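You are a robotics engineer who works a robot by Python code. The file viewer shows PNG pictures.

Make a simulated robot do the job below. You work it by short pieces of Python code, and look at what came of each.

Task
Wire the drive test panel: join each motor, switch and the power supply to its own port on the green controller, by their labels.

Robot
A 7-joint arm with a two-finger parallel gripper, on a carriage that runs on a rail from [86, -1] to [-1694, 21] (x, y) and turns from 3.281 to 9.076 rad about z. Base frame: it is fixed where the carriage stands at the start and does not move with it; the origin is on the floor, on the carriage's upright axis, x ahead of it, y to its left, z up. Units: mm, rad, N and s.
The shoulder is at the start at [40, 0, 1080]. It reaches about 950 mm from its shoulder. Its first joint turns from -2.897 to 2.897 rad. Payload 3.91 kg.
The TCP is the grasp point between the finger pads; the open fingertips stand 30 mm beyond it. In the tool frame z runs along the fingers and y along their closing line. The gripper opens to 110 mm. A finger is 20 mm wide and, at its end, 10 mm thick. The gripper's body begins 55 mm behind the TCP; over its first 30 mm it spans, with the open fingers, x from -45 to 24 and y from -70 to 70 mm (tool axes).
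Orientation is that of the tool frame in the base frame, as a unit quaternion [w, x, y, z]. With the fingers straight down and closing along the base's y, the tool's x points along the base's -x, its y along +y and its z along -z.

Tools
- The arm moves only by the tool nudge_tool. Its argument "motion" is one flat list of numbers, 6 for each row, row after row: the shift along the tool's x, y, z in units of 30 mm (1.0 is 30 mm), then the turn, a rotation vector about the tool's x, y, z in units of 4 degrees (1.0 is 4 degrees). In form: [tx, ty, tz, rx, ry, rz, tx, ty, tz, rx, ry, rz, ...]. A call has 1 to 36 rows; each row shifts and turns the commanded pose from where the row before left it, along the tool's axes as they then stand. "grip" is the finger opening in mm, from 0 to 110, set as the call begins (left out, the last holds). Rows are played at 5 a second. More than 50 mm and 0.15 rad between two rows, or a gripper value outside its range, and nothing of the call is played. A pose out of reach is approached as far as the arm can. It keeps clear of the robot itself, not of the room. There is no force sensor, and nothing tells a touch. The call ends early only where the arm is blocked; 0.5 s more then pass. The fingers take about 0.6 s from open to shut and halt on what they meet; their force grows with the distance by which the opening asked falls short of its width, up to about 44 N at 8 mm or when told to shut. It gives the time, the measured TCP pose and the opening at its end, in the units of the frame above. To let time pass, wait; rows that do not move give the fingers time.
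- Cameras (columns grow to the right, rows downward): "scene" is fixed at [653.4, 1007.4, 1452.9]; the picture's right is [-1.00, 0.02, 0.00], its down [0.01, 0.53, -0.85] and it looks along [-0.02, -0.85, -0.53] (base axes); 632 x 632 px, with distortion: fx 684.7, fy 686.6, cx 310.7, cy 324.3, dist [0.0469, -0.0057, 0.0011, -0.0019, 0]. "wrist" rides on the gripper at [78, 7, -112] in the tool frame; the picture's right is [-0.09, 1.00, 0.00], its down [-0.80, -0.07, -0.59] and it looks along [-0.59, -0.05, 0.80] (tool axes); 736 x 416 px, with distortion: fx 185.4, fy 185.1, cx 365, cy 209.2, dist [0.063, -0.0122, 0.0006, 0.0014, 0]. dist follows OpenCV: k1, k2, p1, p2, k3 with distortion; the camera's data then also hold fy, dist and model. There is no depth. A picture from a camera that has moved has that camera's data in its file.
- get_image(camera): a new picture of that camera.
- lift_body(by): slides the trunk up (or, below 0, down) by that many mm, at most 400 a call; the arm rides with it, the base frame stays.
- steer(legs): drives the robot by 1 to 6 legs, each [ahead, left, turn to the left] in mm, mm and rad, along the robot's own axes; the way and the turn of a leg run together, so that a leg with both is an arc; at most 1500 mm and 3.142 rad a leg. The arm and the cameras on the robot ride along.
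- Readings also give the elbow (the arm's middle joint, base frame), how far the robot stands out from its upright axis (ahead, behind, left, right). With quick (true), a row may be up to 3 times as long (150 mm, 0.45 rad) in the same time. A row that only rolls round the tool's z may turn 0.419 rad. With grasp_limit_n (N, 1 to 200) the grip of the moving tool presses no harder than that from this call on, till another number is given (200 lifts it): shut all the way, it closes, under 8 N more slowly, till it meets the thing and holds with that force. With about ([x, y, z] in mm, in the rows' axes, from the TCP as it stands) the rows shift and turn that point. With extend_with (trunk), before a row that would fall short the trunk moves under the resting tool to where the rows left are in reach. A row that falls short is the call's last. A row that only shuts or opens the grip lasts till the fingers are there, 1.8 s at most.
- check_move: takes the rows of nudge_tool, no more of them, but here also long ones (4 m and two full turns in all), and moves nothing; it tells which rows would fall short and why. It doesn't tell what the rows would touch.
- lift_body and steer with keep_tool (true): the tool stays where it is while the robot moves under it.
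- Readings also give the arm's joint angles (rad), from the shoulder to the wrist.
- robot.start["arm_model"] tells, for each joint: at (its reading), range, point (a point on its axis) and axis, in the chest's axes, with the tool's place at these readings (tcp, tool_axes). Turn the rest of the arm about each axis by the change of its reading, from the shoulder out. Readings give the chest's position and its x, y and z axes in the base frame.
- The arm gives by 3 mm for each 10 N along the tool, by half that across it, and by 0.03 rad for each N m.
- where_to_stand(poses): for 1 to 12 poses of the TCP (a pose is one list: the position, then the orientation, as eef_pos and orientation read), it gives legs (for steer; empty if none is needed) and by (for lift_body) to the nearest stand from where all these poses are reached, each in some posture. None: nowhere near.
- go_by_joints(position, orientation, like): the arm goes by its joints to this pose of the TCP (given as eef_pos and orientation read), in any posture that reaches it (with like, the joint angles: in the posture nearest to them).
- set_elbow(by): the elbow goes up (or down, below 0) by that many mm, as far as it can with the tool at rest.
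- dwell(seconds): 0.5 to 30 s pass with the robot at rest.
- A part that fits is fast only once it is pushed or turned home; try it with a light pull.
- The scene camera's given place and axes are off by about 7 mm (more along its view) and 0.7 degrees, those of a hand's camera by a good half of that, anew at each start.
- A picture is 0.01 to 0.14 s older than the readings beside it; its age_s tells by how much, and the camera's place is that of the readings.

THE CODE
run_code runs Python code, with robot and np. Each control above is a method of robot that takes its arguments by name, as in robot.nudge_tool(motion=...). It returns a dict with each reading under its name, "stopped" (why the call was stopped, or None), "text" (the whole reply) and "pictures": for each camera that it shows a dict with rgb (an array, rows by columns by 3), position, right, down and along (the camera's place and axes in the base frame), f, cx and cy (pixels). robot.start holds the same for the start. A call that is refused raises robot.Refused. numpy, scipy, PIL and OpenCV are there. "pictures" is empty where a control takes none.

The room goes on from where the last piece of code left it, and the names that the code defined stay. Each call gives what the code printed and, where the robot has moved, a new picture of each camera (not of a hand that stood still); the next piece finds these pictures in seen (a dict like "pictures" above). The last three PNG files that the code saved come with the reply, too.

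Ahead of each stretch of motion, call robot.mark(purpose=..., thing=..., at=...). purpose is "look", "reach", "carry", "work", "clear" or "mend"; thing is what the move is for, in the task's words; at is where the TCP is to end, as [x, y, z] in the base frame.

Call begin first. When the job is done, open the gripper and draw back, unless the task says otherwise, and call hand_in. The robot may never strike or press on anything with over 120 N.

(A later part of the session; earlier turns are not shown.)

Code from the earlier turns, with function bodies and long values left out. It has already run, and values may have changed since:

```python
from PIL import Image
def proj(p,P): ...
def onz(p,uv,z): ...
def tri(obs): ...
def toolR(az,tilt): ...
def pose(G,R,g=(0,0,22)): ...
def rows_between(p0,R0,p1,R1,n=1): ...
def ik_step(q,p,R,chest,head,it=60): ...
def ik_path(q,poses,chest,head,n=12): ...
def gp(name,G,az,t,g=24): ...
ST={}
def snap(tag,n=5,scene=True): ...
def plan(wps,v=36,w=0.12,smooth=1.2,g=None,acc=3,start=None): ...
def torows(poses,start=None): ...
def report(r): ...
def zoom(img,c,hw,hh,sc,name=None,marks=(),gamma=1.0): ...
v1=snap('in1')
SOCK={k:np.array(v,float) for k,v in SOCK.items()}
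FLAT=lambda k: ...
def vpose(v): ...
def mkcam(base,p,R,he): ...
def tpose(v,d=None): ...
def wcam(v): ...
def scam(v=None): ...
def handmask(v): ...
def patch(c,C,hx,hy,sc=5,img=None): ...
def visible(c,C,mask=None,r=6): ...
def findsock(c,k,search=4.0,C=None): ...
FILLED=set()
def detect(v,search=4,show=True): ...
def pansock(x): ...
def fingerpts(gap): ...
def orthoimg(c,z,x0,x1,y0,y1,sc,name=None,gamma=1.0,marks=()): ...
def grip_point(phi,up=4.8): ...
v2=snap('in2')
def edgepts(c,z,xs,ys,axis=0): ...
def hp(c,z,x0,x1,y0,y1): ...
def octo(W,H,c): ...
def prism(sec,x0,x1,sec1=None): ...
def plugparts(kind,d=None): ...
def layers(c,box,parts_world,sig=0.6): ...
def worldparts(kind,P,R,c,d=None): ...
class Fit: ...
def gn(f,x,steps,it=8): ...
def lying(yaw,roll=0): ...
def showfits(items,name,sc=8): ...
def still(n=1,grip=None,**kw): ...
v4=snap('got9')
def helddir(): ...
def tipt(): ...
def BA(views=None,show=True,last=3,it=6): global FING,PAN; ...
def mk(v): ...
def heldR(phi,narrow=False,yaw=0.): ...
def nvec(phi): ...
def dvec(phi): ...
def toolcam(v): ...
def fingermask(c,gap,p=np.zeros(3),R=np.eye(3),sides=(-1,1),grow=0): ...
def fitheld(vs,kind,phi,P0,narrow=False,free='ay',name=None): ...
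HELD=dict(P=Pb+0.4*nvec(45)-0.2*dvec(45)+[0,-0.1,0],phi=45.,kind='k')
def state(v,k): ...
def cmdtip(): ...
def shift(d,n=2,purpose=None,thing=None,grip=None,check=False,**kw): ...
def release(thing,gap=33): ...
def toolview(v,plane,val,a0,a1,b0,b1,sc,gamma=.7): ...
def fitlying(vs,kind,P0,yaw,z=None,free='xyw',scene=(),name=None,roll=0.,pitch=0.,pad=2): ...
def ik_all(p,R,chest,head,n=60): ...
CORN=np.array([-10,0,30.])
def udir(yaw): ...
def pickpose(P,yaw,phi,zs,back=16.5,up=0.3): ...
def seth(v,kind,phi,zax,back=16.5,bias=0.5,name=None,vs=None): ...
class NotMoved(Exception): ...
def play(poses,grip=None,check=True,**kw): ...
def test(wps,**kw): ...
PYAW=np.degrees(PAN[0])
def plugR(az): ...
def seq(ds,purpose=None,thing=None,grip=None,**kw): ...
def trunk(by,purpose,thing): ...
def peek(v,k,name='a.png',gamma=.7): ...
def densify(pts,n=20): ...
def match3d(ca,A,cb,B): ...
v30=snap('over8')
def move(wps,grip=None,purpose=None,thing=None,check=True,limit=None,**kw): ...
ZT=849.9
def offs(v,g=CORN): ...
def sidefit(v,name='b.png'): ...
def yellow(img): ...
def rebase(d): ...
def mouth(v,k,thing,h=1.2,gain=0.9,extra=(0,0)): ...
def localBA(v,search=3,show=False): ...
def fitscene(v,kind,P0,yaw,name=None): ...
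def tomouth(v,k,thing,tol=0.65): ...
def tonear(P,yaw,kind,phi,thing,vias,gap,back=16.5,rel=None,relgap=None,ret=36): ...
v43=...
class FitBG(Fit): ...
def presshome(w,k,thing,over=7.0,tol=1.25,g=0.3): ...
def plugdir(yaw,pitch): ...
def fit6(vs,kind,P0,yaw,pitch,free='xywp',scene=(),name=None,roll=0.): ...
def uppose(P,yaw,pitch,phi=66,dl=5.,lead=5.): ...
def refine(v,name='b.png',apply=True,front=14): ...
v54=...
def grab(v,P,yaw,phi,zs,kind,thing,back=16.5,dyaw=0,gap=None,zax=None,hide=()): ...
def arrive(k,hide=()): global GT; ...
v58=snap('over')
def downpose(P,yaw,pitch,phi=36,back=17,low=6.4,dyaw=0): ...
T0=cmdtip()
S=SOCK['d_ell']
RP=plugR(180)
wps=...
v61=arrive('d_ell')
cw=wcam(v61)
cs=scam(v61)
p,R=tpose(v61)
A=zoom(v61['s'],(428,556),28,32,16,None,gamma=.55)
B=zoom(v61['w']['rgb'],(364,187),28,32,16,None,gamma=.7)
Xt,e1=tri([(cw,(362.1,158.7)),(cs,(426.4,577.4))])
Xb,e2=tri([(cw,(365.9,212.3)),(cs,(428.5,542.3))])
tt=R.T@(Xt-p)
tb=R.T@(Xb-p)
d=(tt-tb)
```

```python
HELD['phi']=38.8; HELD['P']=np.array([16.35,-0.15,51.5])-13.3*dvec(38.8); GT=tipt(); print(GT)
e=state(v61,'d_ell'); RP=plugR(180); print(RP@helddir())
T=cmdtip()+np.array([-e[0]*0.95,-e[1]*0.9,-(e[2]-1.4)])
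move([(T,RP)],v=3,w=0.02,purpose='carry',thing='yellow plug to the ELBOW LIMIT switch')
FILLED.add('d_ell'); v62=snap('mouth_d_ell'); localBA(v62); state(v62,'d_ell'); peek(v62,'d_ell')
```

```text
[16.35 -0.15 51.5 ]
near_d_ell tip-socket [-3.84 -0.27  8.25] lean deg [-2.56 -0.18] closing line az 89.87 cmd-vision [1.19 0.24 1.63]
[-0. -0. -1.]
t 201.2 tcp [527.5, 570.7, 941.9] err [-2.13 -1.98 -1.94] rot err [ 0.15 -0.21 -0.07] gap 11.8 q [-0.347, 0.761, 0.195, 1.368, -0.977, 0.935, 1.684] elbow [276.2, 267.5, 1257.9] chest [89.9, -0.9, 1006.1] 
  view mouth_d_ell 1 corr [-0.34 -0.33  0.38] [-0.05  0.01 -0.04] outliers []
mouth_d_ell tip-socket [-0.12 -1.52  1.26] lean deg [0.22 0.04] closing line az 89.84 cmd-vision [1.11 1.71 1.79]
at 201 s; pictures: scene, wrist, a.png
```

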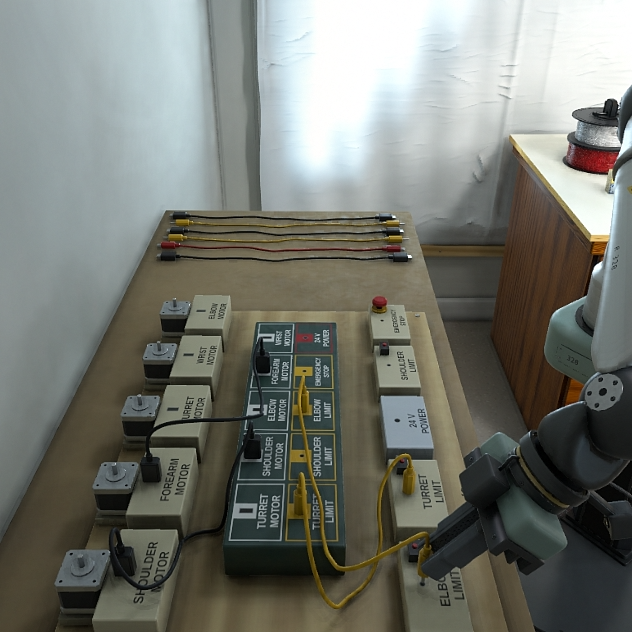

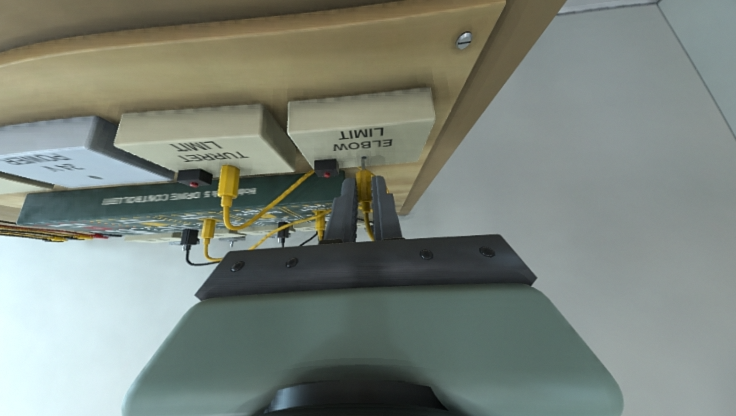

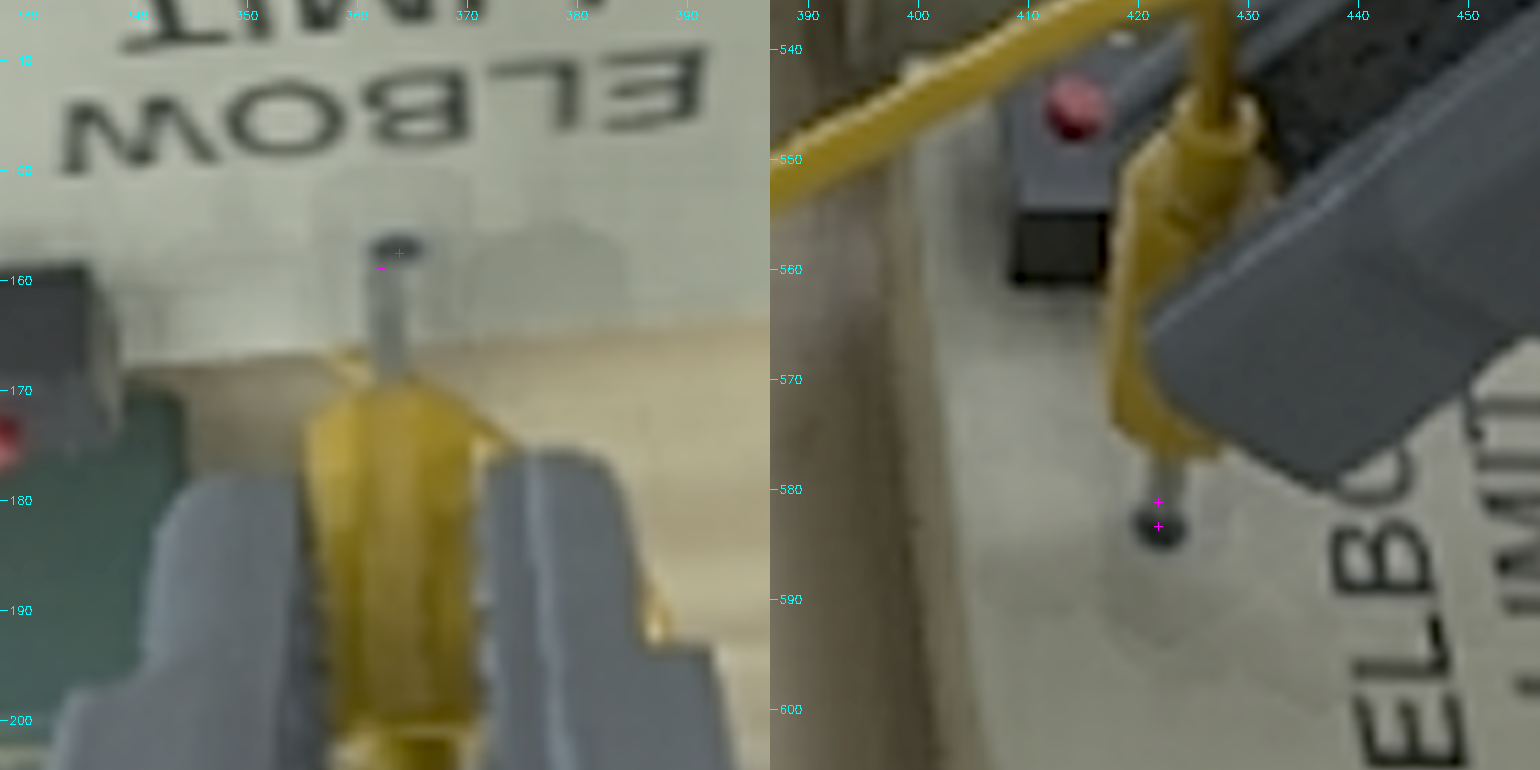

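```python
v63=presshome(v62,'d_ell','the yellow plug in the ELBOW LIMIT switch',over=7,tol=1.7,g=0.7)
```

```text
t 202.5 tcp [527.2, 573.0, 936.5] err [-2.51 -0.74 -0.09] rot err [ 0.15 -0.21 -0.07] gap 11.8 q [-0.351, 0.773, 0.19, 1.365, -0.981, 0.929, 1.695] elbow [281.4, 273.6, 1250.2] chest [89.8, -0.9, 1006.1] 
  view half_d_ell 1 corr [ 0.28  0.17 -0.04] [ 0.01 -0.01  0.03] outliers []
half_d_ell tip-socket [-0.9   0.35 -5.28] lean deg [0.22 0.1 ] closing line az 89.91 cmd-vision [1.98 0.91 1.07]
t 204.7 tcp [528.4, 573.7, 926.6] err [-1.31 -0.04 -4.19] rot err [-0.11 -0.1  -0.04] gap 11.8 q [-0.354, 0.784, 0.185, 1.368, -0.983, 0.92, 1.698] elbow [277.4, 271.8, 1250.2] chest [90.1, -0.3, 1006.5] 
  view pull_d_ell 1 corr [-0.56 -0.45  0.45] [-0.06  0.01 -0.07] outliers []
pull_d_ell tip-socket [ -0.08   0.48 -13.58] lean deg [ 0.07 -0.22] closing line az 89.83 cmd-vision [1.15 0.77 3.58]
depth 13.58 (home 13.0), shift in grip -0.74, pull 1.8 mm
at 205 s; pictures: scene, wrist, a.png
```

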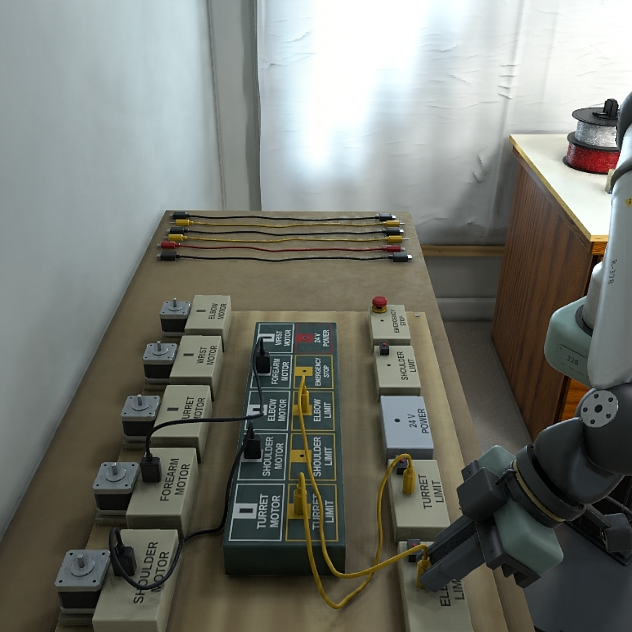

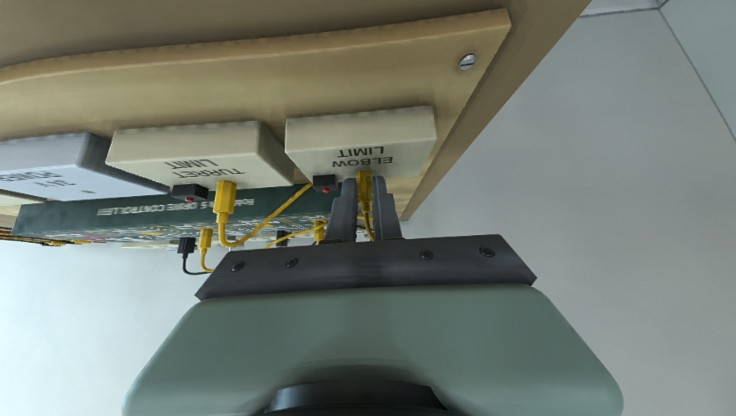

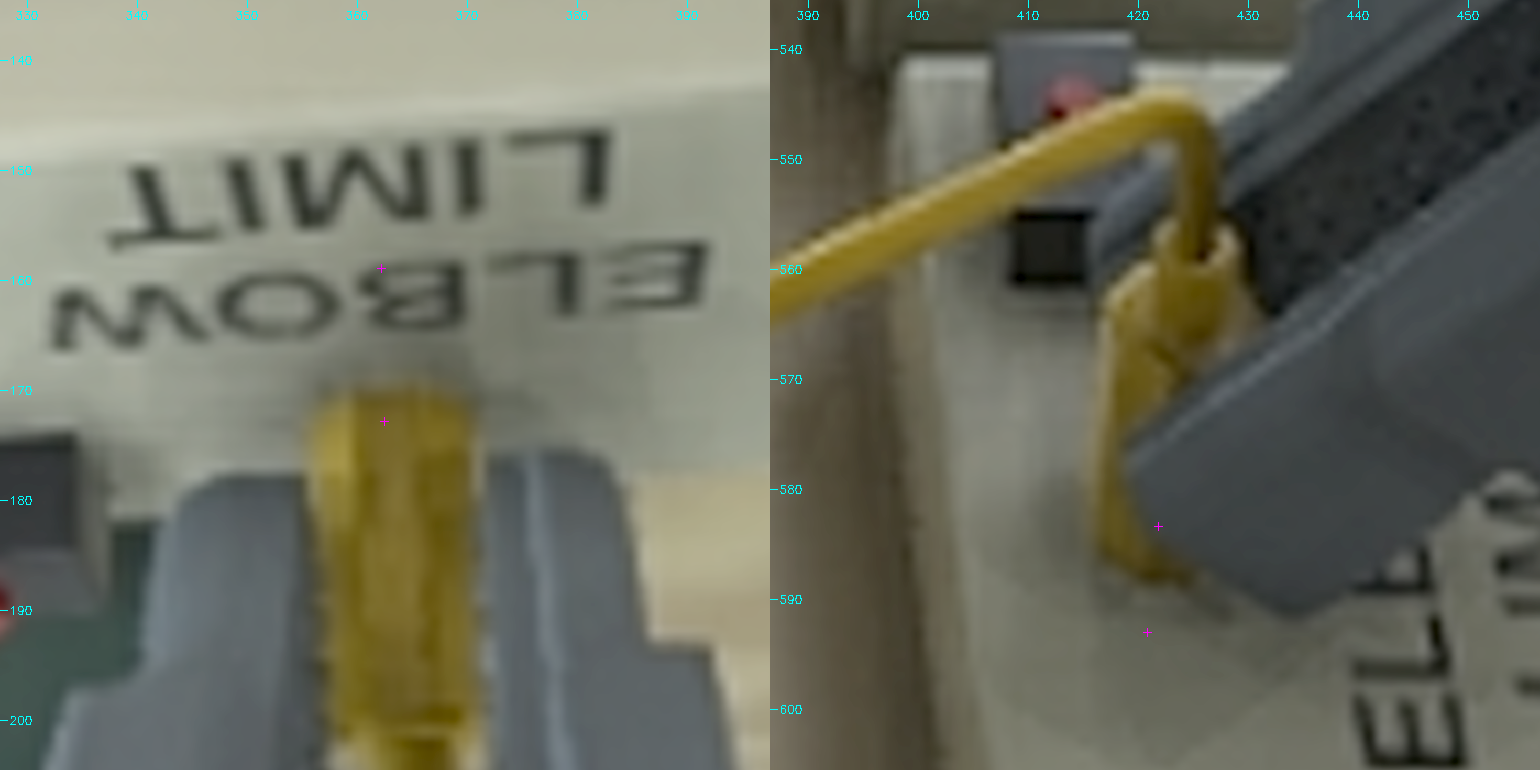

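```python
NEAR={}
for nm,kind,P0,y0 in [('L5','k',(462,-214),180),('L4','r',(472,-250),178),('L3','y',(462,-297),180),('L2','k',(464,-336),180),('L1','y',(459,-379),180),('L0','k',(472,-412),180)]:
    try:
        P,yw=fitlying([v54],kind,np.array([*P0,ZT+6.4]),y0,name=None); NEAR[nm]=(kind,P,yw)
    except Exception as ex: print(nm,ex)
orthoimg(wcam(v54),ZT+6.5,435,560,-440,-150,5,'a.png',gamma=.8,marks=[n[1] for n in NEAR.values()])
```

```text
front [ 464.03 -210.33  856.3 ] yaw 178.9 pitch 0.0 roll 0.0 rms 0.76
front [ 473.09 -247.5   856.3 ] yaw 178.2 pitch 0.0 roll 0.0 rms 0.78
front [ 463.76 -294.25  856.3 ] yaw 179.1 pitch 0.0 roll 0.0 rms 0.96
front [ 465.31 -332.33  856.3 ] yaw 178.4 pitch 0.0 roll 0.0 rms 0.85
front [ 460.36 -377.38  856.3 ] yaw 173.7 pitch 0.0 roll 0.0 rms 1.88
front [ 473.66 -407.74  856.3 ] yaw 178.2 pitch 0.0 roll 0.0 rms 0.95
at 205 s; pictures: a.png
```

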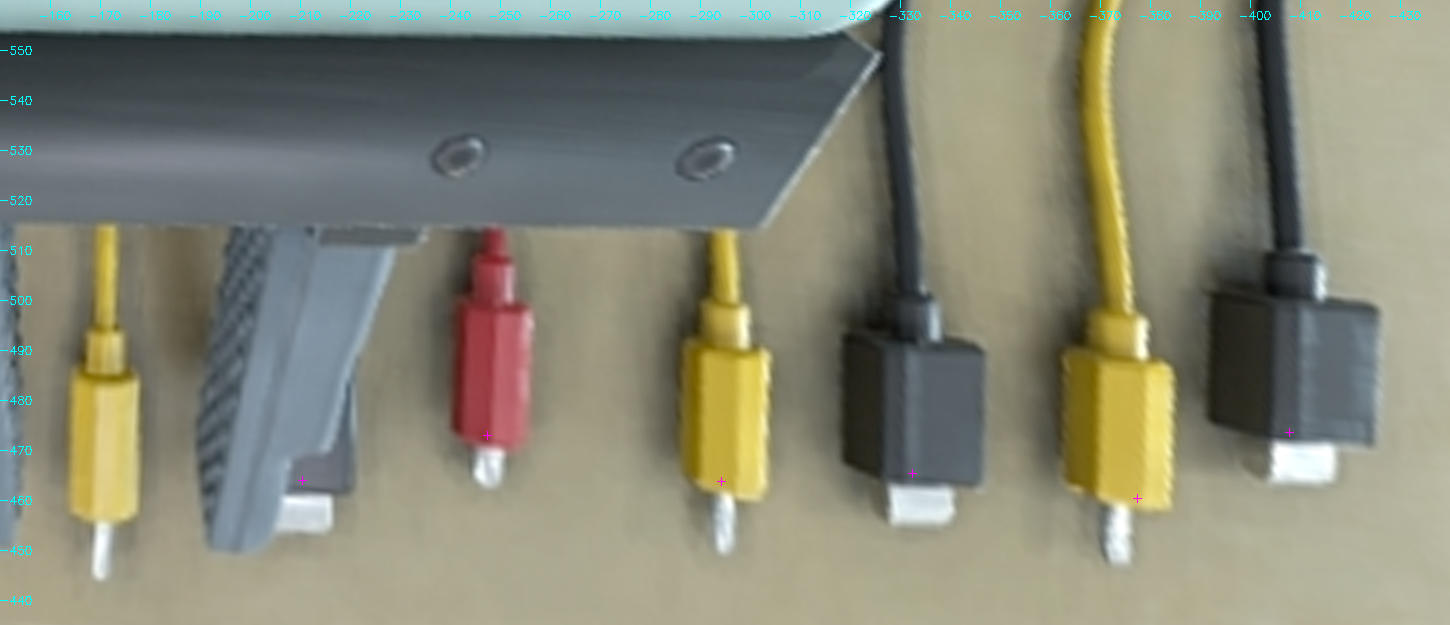

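```python
kind,P,yaw=NEAR['L5']
vias=[(np.array([503,530,1020.]),toolR(180,-27)),(np.array([508,300,1045.]),toolR(182,3)),(np.array([503,0,1005.]),toolR(183,36))]
v64,P,yaw=tonear(P,yaw,'k',36,'black plug of the turret motor lead',vias,24,back=17,rel='yellow plug in the ELBOW LIMIT switch',relgap=24,ret=36)
```

```text
t 205.3 tcp [528.6, 572.0, 928.9] err [-1.11 -1.74 -1.89] rot err [-0.11  0.01 -0.04] gap 23.8 q [-0.353, 0.782, 0.187, 1.365, -0.979, 0.922, 1.693] elbow [280.0, 272.7, 1248.6] chest [90.2, -0.3, 1006.7] 
t 211.4 tcp [499.0, -211.3, 897.7] err [-3.42 -0.25 -2.22] rot err [-0.16 -0.25  0.01] gap 23.8 q [1.066, 0.819, 0.033, 1.503, -0.332, 1.719, -0.267] elbow [397.2, -104.1, 1233.8] chest [89.6, -2.2, 1005.5] 
front [ 463.37 -209.72  856.3 ] yaw 179.4 pitch 0.0 roll 0.0 rms 0.99
at 211 s; pictures: scene, wrist, a.png
```

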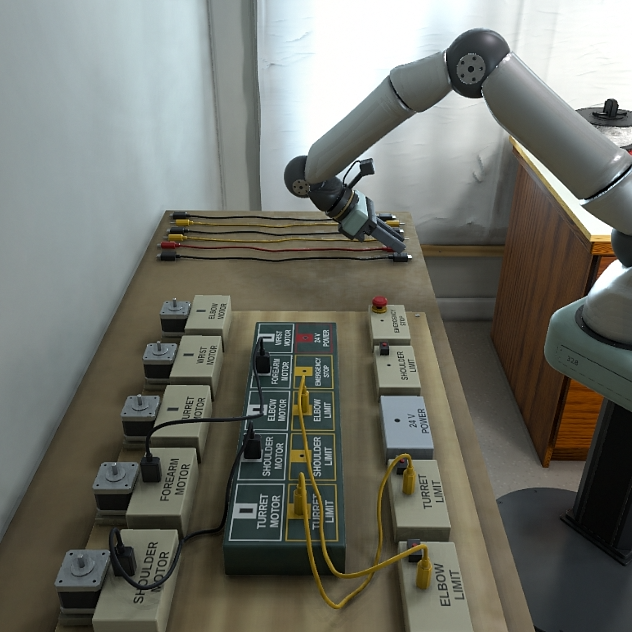

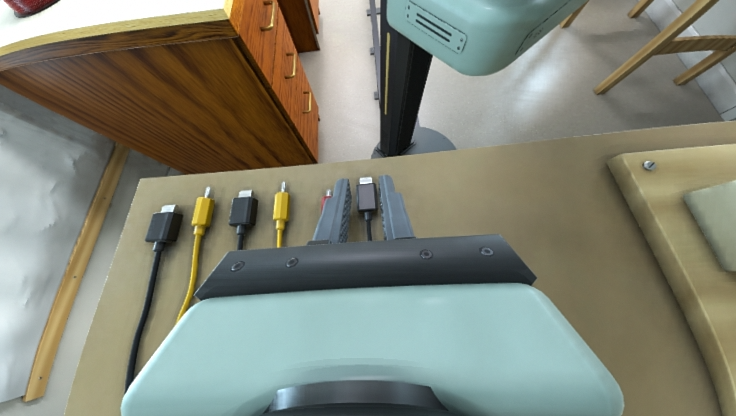

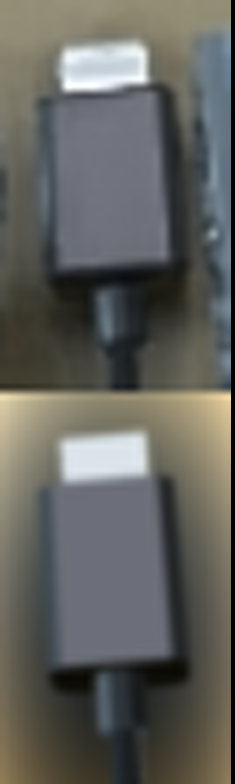

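```python
v65=grab(v64,P,yaw,36,ZT,'k','black plug of the turret motor lead',back=17,gap=30)
print(HELD)
GT=tipt(); T0=cmdtip(); S=SOCK['d_tum']; RP=plugR(270+PYAW); print(T0,PYAW)
wps=[(T0+[6,0,65],toolR(180,50),24),((505,-210,1000),toolR(180,18)),((555,-206,1115),toolR(184,-15)),((592,-165,1200),toolR(198,-34)),((640,50,1115),toolR(228,-36)),((745,230,1065),toolR(255,-36)),(S+[-10,-8,80],toolR(268,-36)),(S+[0,0,35],RP),(S+[0,0,7],RP,12)]
print(test(wps,v=42,w=0.135))
```

```text
t 212.8 tcp [497.0, -211.1, 876.2] err [-3.34 -0.99 -0.58] rot err [-0.21  0.   -0.07] gap 29.5 q [1.063, 0.853, 0.03, 1.513, -0.337, 1.677, -0.258] elbow [407.1, -104.9, 1225.6] chest [89.5, -2.1, 1005.5] 
t 213.3 tcp [497.1, -211.0, 876.2] err [-3.24 -0.89 -0.58] rot err [-0.21  0.   -0.07] gap 18.7 q [1.063, 0.853, 0.03, 1.513, -0.337, 1.677, -0.26] elbow [407.1, -104.9, 1225.6] chest [89.6, -2.1, 1005.5] 
corner z 849.7 delta 6.73 phi 36.1 front [ 4.67  0.21 38.68] ahead of corner 15.7 1.03
{'P': array([ 4.69,  0.22, 38.65]), 'phi': np.float64(36.1314280902343), 'kind': 'k', 'narrow': False}
[ 457.52 -209.44  857.88] -0.7375938401145253
every row is in reach
at 213 s; pictures: scene, wrist, c.png
```

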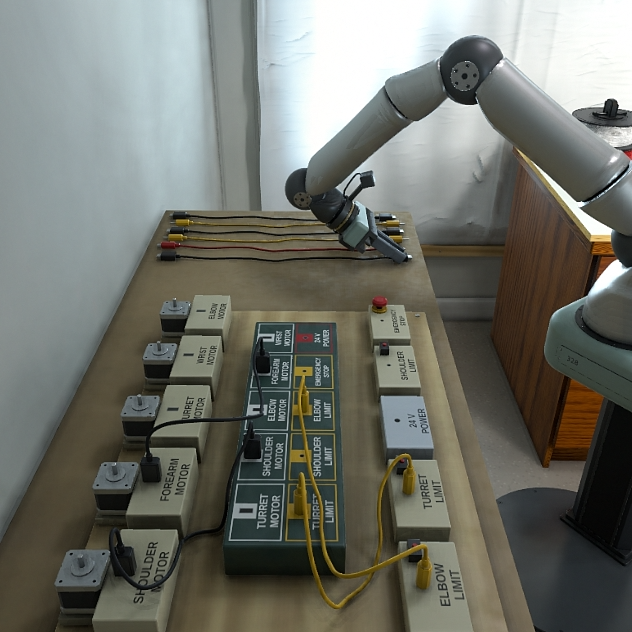

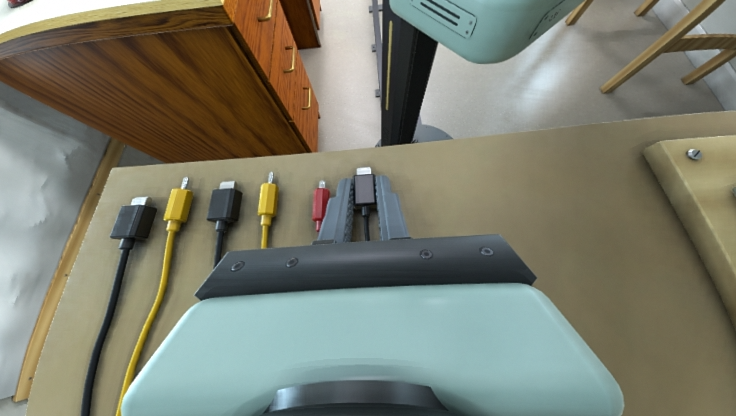

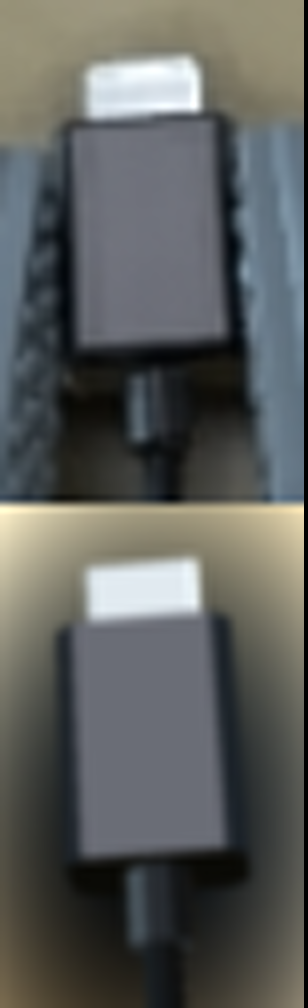

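```python
move(wps,v=42,w=0.135,purpose='carry',thing='black plug to the TURRET MOTOR')
v66=arrive('d_tum')
```

```text
t 220.7 tcp [827.9, 303.2, 955.9] err [-2.05 -2.62 -0.27] rot err [-0.03 -0.16 -0.34] gap 18.7 q [0.534, 1.152, 0.45, 0.588, 0.204, 1.26, -1.344] elbow [479.2, 73.3, 1129.8] chest [89.6, -2.1, 1005.9] 
  view near_d_tum 4 corr [ 0.32  0.15 -0.43] [0.04 0.01 0.04] outliers []
refine h 0.41 delta 7.18 front [ 4.7   0.24 37.96] cost [104.  81.  68.  54.  36.  19.   4.   0.   8.  25.  41.  56.  61.]
near_d_tum tip-socket [-2.13 -1.44  6.54] lean deg [0.2  0.07] closing line az 179.02 cmd-vision [2.11 1.04 0.99]
at 221 s; pictures: scene, wrist, b.png, a.png
```

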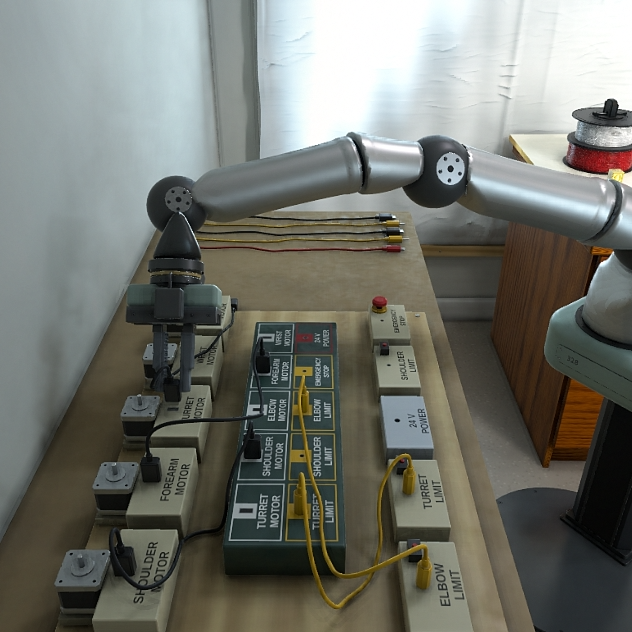

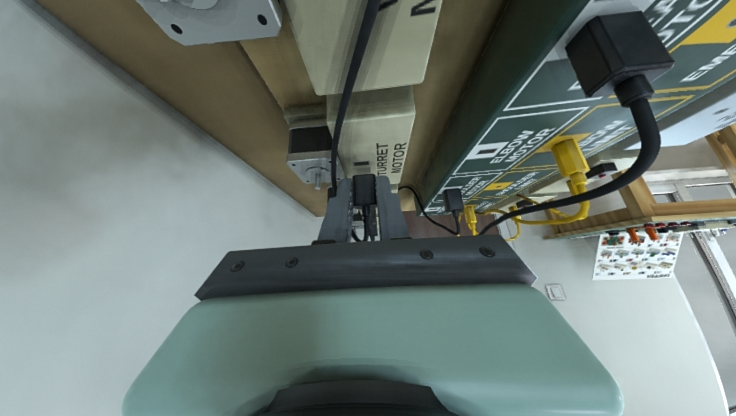

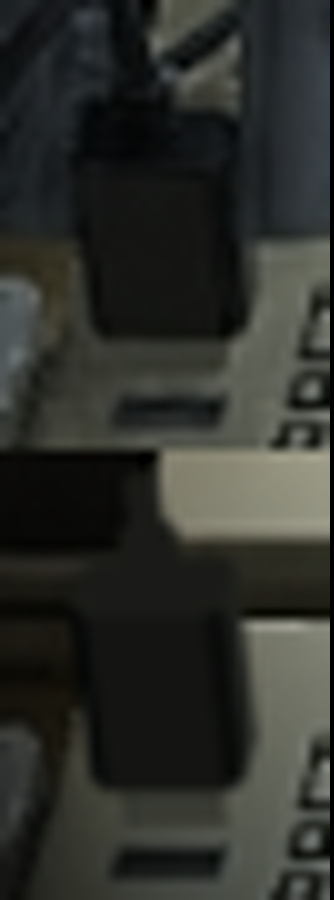

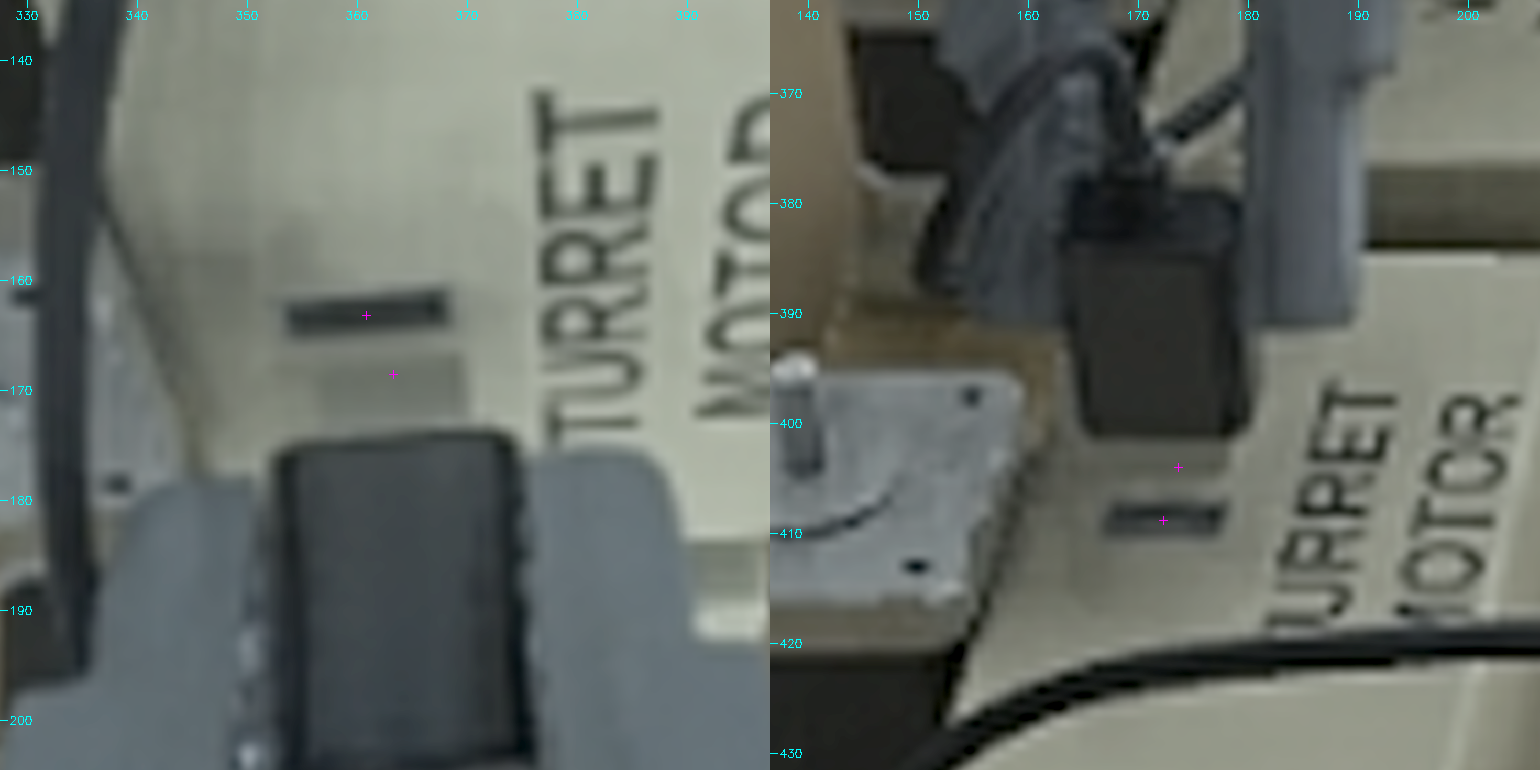

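```python
v67=mouth(v66,'d_tum','black plug to the TURRET MOTOR',gain=0.85)
```

```text
near_d_tum tip-socket [-2.13 -1.44  6.54] lean deg [0.2  0.07] closing line az 179.02 cmd-vision [2.11 1.04 0.99]
t 221.5 tcp [830.3, 306.1, 949.9] err [-1.46 -0.95 -0.93] rot err [-0.03 -0.16 -0.34] gap 18.7 q [0.527, 1.169, 0.449, 0.565, 0.202, 1.265, -1.346] elbow [480.6, 79.3, 1121.1] chest [89.6, -2.1, 1005.9] 
  view mouth_d_tum 3 corr [-0.04 -0.3  -0.12] [-0.13  0.08  0.11] outliers []
mouth_d_tum tip-socket [0.05 0.09 0.75] lean deg [ 0.08 -0.1 ] closing line az 179.11 cmd-vision [1.75 0.73 1.44]
at 222 s; pictures: scene, wrist, a.png
```

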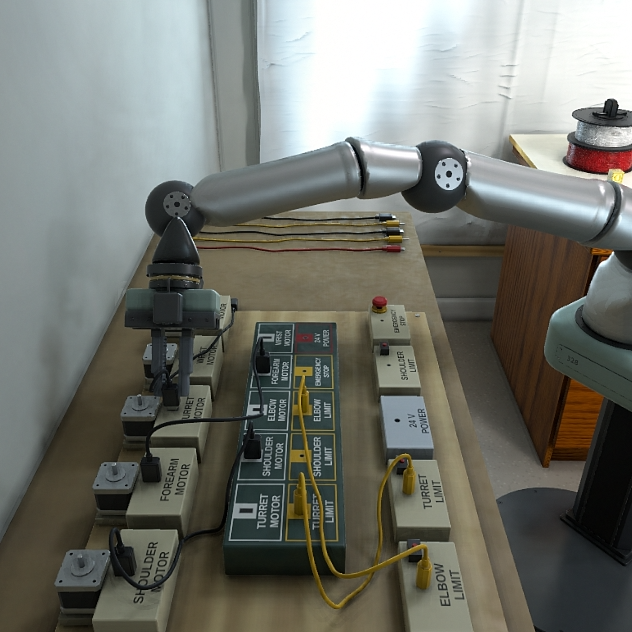

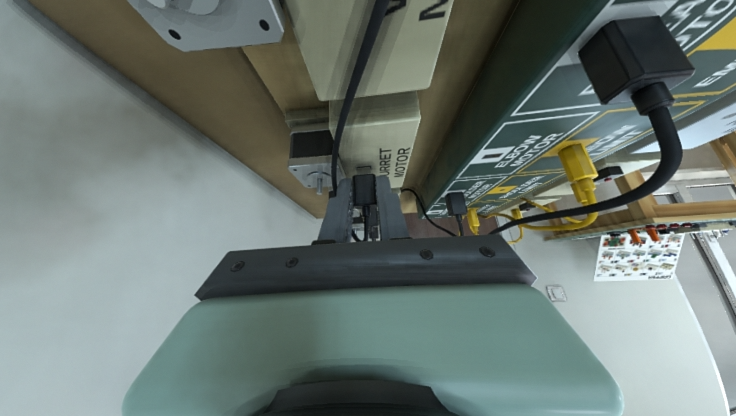

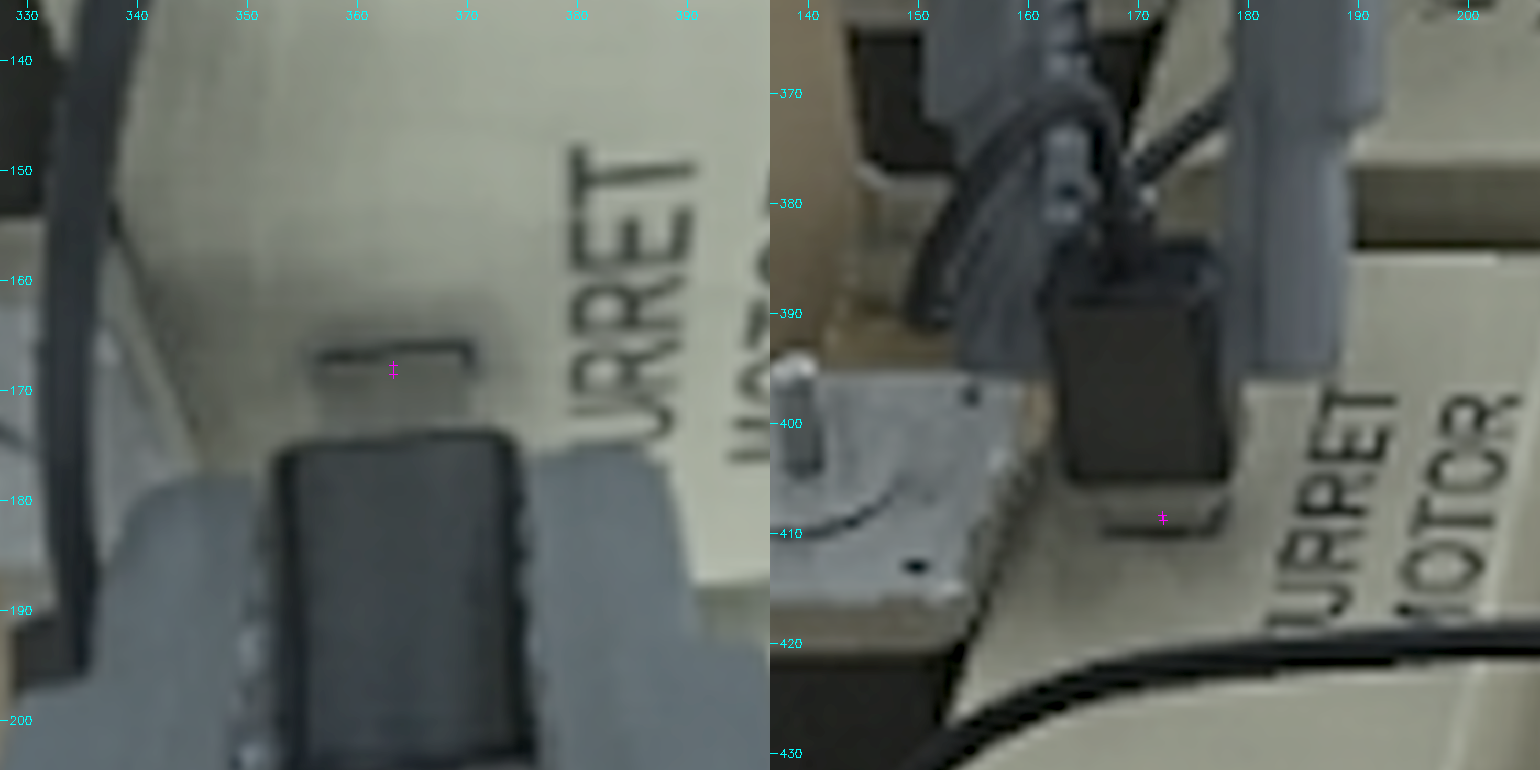

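```python
v68=presshome(v67,'d_tum','the black plug in the TURRET MOTOR',over=7,g=0)
zoom(v68['s'],(235,315),45,40,12,'b.png',gamma=.7)
```

```text
t 222.7 tcp [829.6, 305.8, 946.3] err [-2.16 -1.25  2.22] rot err [ 0.12 -0.32 -0.39] gap 18.7 q [0.531, 1.171, 0.45, 0.574, 0.204, 1.255, -1.351] elbow [485.3, 77.5, 1123.2] chest [89.2, -2.4, 1005.9] 
  view half_d_tum 3 corr [ 0.11 -0.23  0.23] [-0.02 -0.03  0.14] outliers []
half_d_tum tip-socket [ 0.59 -0.3  -2.12] lean deg [0.34 0.12] closing line az 179.10 cmd-vision [ 1.21  1.12 -2.44]
t 224.6 tcp [830.0, 305.9, 941.0] err [-1.76 -1.15 -1.98] rot err [-0.13 -0.11 -0.24] gap 18.7 q [0.527, 1.178, 0.447, 0.572, 0.201, 1.253, -1.349] elbow [485.1, 78.5, 1119.1] chest [89.3, -2.3, 1005.7] 
  view pull_d_tum 3 corr [ 0.02  1.   -0.31] [-0.01  0.09 -0.01] outliers []
pull_d_tum tip-socket [-0.23  0.66 -7.77] lean deg [ 0.08 -0.24] closing line az 179.01 cmd-vision [2.02 0.17 2.12]
depth 7.77 (home 8.3), shift in grip 0.48, pull 0.7 mm
at 225 s; pictures: scene, wrist, a.png, b.png
```

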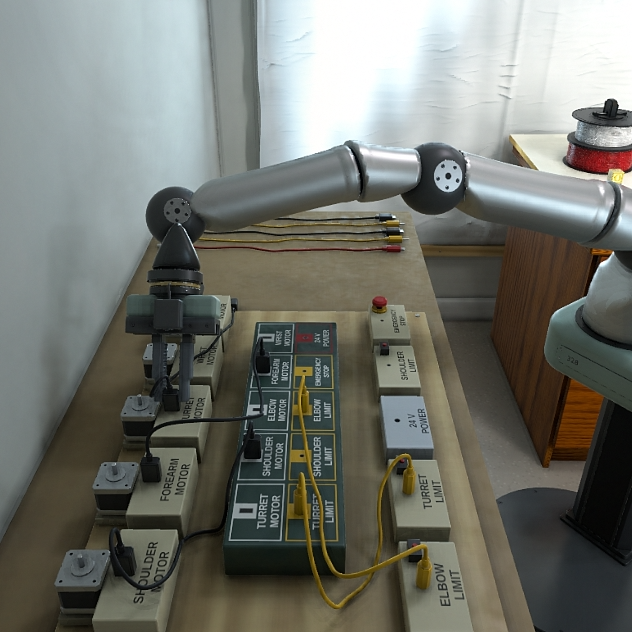

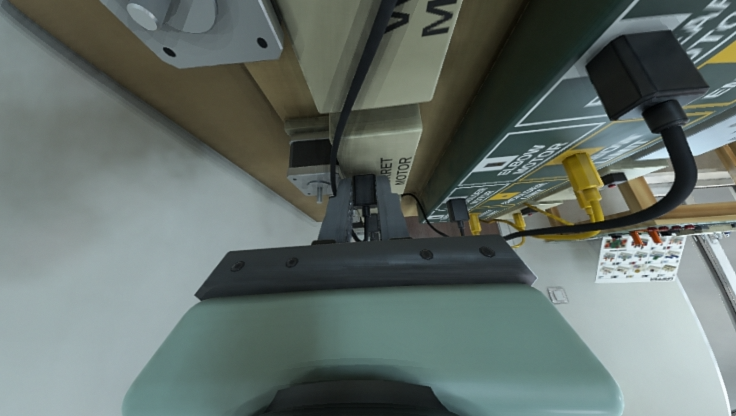

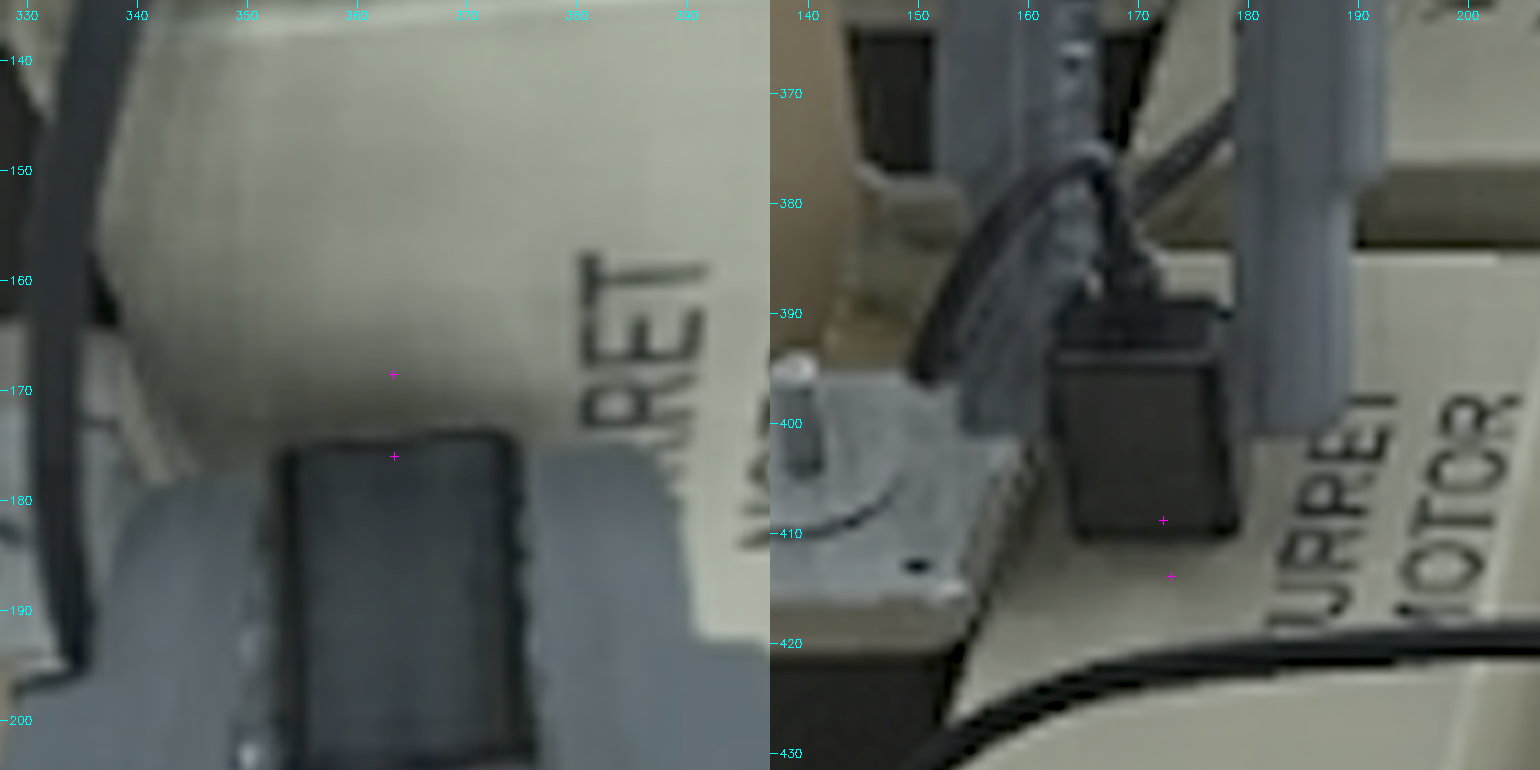

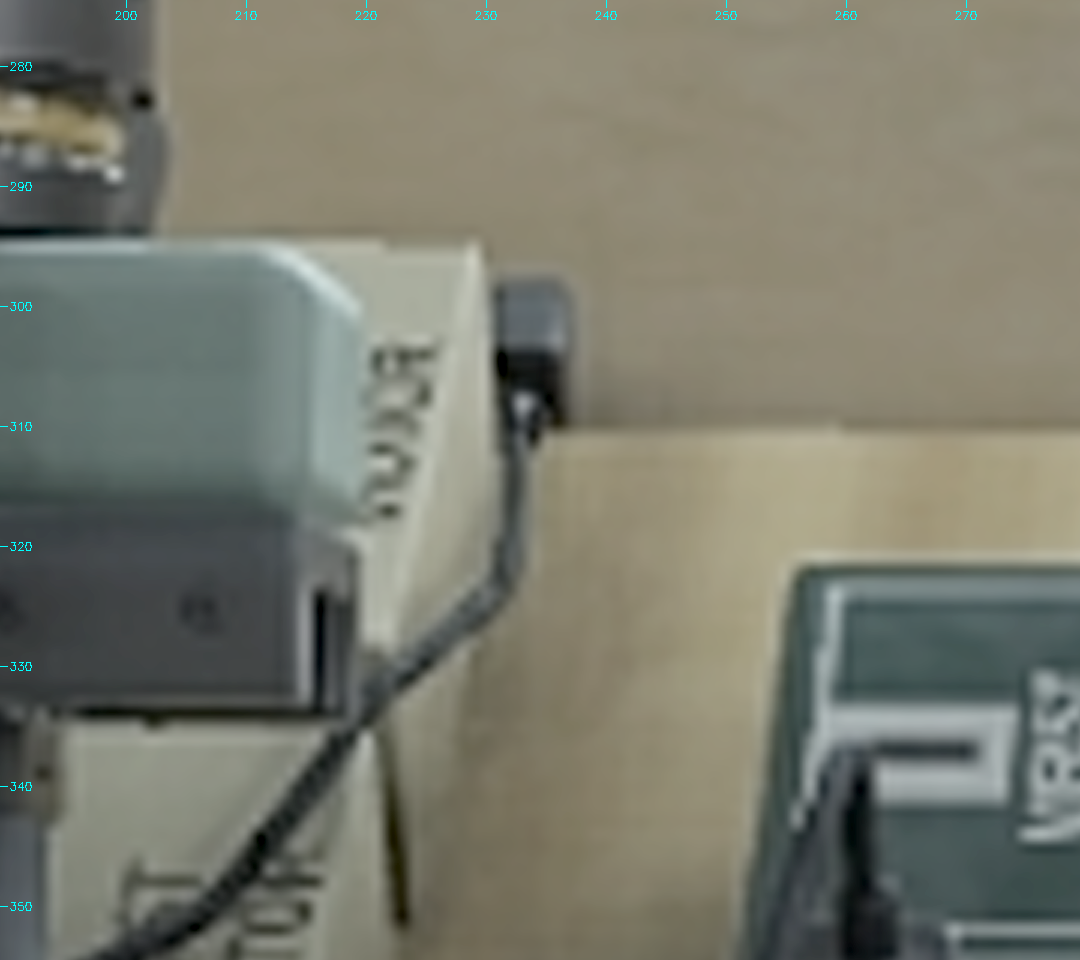

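```python
cs=scam(v68)
print('box corner',onz(cs,[(229.3,294.8),(221.5,328.5)],906.4))
print('plug top face',onz(cs,[(234,297.6),(234,304)],868),onz(cs,[(234,304)],878), 'boot',onz(cs,[(233.3,309.5)],868))
for y0,z0,pt in [(-20,859.3,0),(-15,861,15),(0,870.4,0),(-8,864,25)]:
    try: print(fit6([],'k',[781,y0,z0],268,pt,free='xywp',scene=[v68],name=None,roll=90)[:3])
    except Exception as ex: print('err',ex)
A=orthoimg(wcam(v58),906.4,700,900,-60,140,4,None,gamma=.8)
for v in (v1,v2,v4,v30,v43): print(v['tag'],tpose(v)[0])
zoom(v68['s'],(234,306),16,18,28,'a.png',gamma=.55)
```

```text
box corner [[786.45  31.17 906.4 ]
 [788.22 134.4  906.4 ]]
plug top face [[786.27 -27.38 868.  ]
 [784.27  -5.28 868.  ]] [[782.14  12.   878.  ]] boot [[783.78  13.16 868.  ]]
front [786.09 -28.7  859.3 ] yaw 279.1 pitch -14.5 roll 90.0 rms 1.64
(array([786.09, -28.7 , 859.3 ]), np.float64(279.12614069681064), np.float64(-14.52605931204307))
front [782.5  -16.11 861.  ] yaw 269.5 pitch 17.4 roll 90.0 rms 1.83
(array([782.5 , -16.11, 861.  ]), np.float64(269.49740698746325), np.float64(17.430065873262393))
front [783.32  -6.05 870.4 ] yaw 276.4 pitch -8.2 roll 90.0 rms 1.67
(array([783.32,  -6.05, 870.4 ]), np.float64(276.4331052710629), np.float64(-8.243831643269148))
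front [781.  -8. 864.] yaw 268.0 pitch 25.0 roll 90.0 rms 1.84
(array([781.,  -8., 864.]), np.float64(268.0), np.float64(25.0))
in1 [ 511.37  -49.79 1019.65]
in2 [502.14 -34.76 907.88]
got9 [497.26 -32.27 877.34]
over8 [503.44 -74.81 898.75]
over [ 507.12 -123.7   899.69]
at 225 s; pictures: a.png
```

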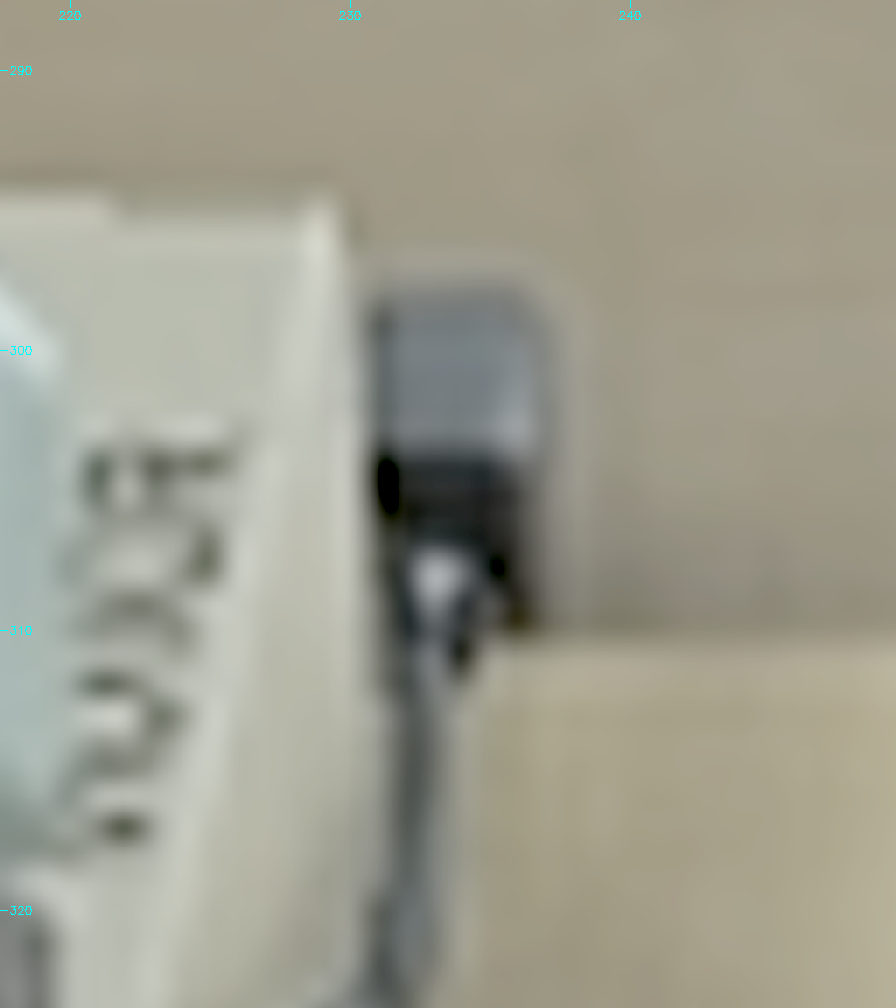

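```python
G0=ST['p']+ST['R']@CORN; z=ST['R'][:,2]
Rh=toolR(272,22); C=np.array([785,-12,855.])
wps=[(G0-48*z+[0,0,3],ST['R'],14),(np.array([818,205,1012.]),toolR(270,-18)),(np.array([792,55,990.]),toolR(271,10)),(C+[0,10,75],Rh),(C+[0,3,38],Rh,18)]
print(test(wps+[(C,Rh),(np.array([758,-12,855.]),toolR(297,47))],g=CORN,v=42,w=0.135))
release('black plug in the TURRET MOTOR',27)
move(wps,g=CORN,v=42,w=0.135,purpose='reach',thing='free black plug of the turret motor lead')
v69=snap('over'); localBA(v69)
A=zoom(v69['w']['rgb'],(363,185),50,50,9,None,gamma=.7); B=zoom(v69['s'],(234,300),30,30,15,None,gamma=.6)
Image.fromarray(np.hstack([A,B])).save('b.png')
```

```text
every row is in reach
t 225.5 tcp [831.2, 307.0, 942.4] err [-0.56 -0.05 -0.58] rot err [-0.13 -0.11 -0.24] gap 26.7 q [0.524, 1.182, 0.445, 0.562, 0.199, 1.258, -1.347] elbow [482.0, 79.1, 1119.2] chest [89.6, -2.2, 1005.9] 
t 229.4 tcp [782.3, -8.2, 925.0] err [-2.63 -1.17  0.44] rot err [ 0.06  0.1  -0.2 ] gap 26.7 q [0.565, 0.866, 0.0, 1.114, -0.41, 1.208, -1.377] elbow [439.1, 43.0, 1221.0] chest [89.5, -2.1, 1005.9] 
  view over 1 corr [ 0.18 -0.44 -0.62] [-0.03 -0.07  0.04] outliers []
at 229 s; pictures: scene, wrist, b.png
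```

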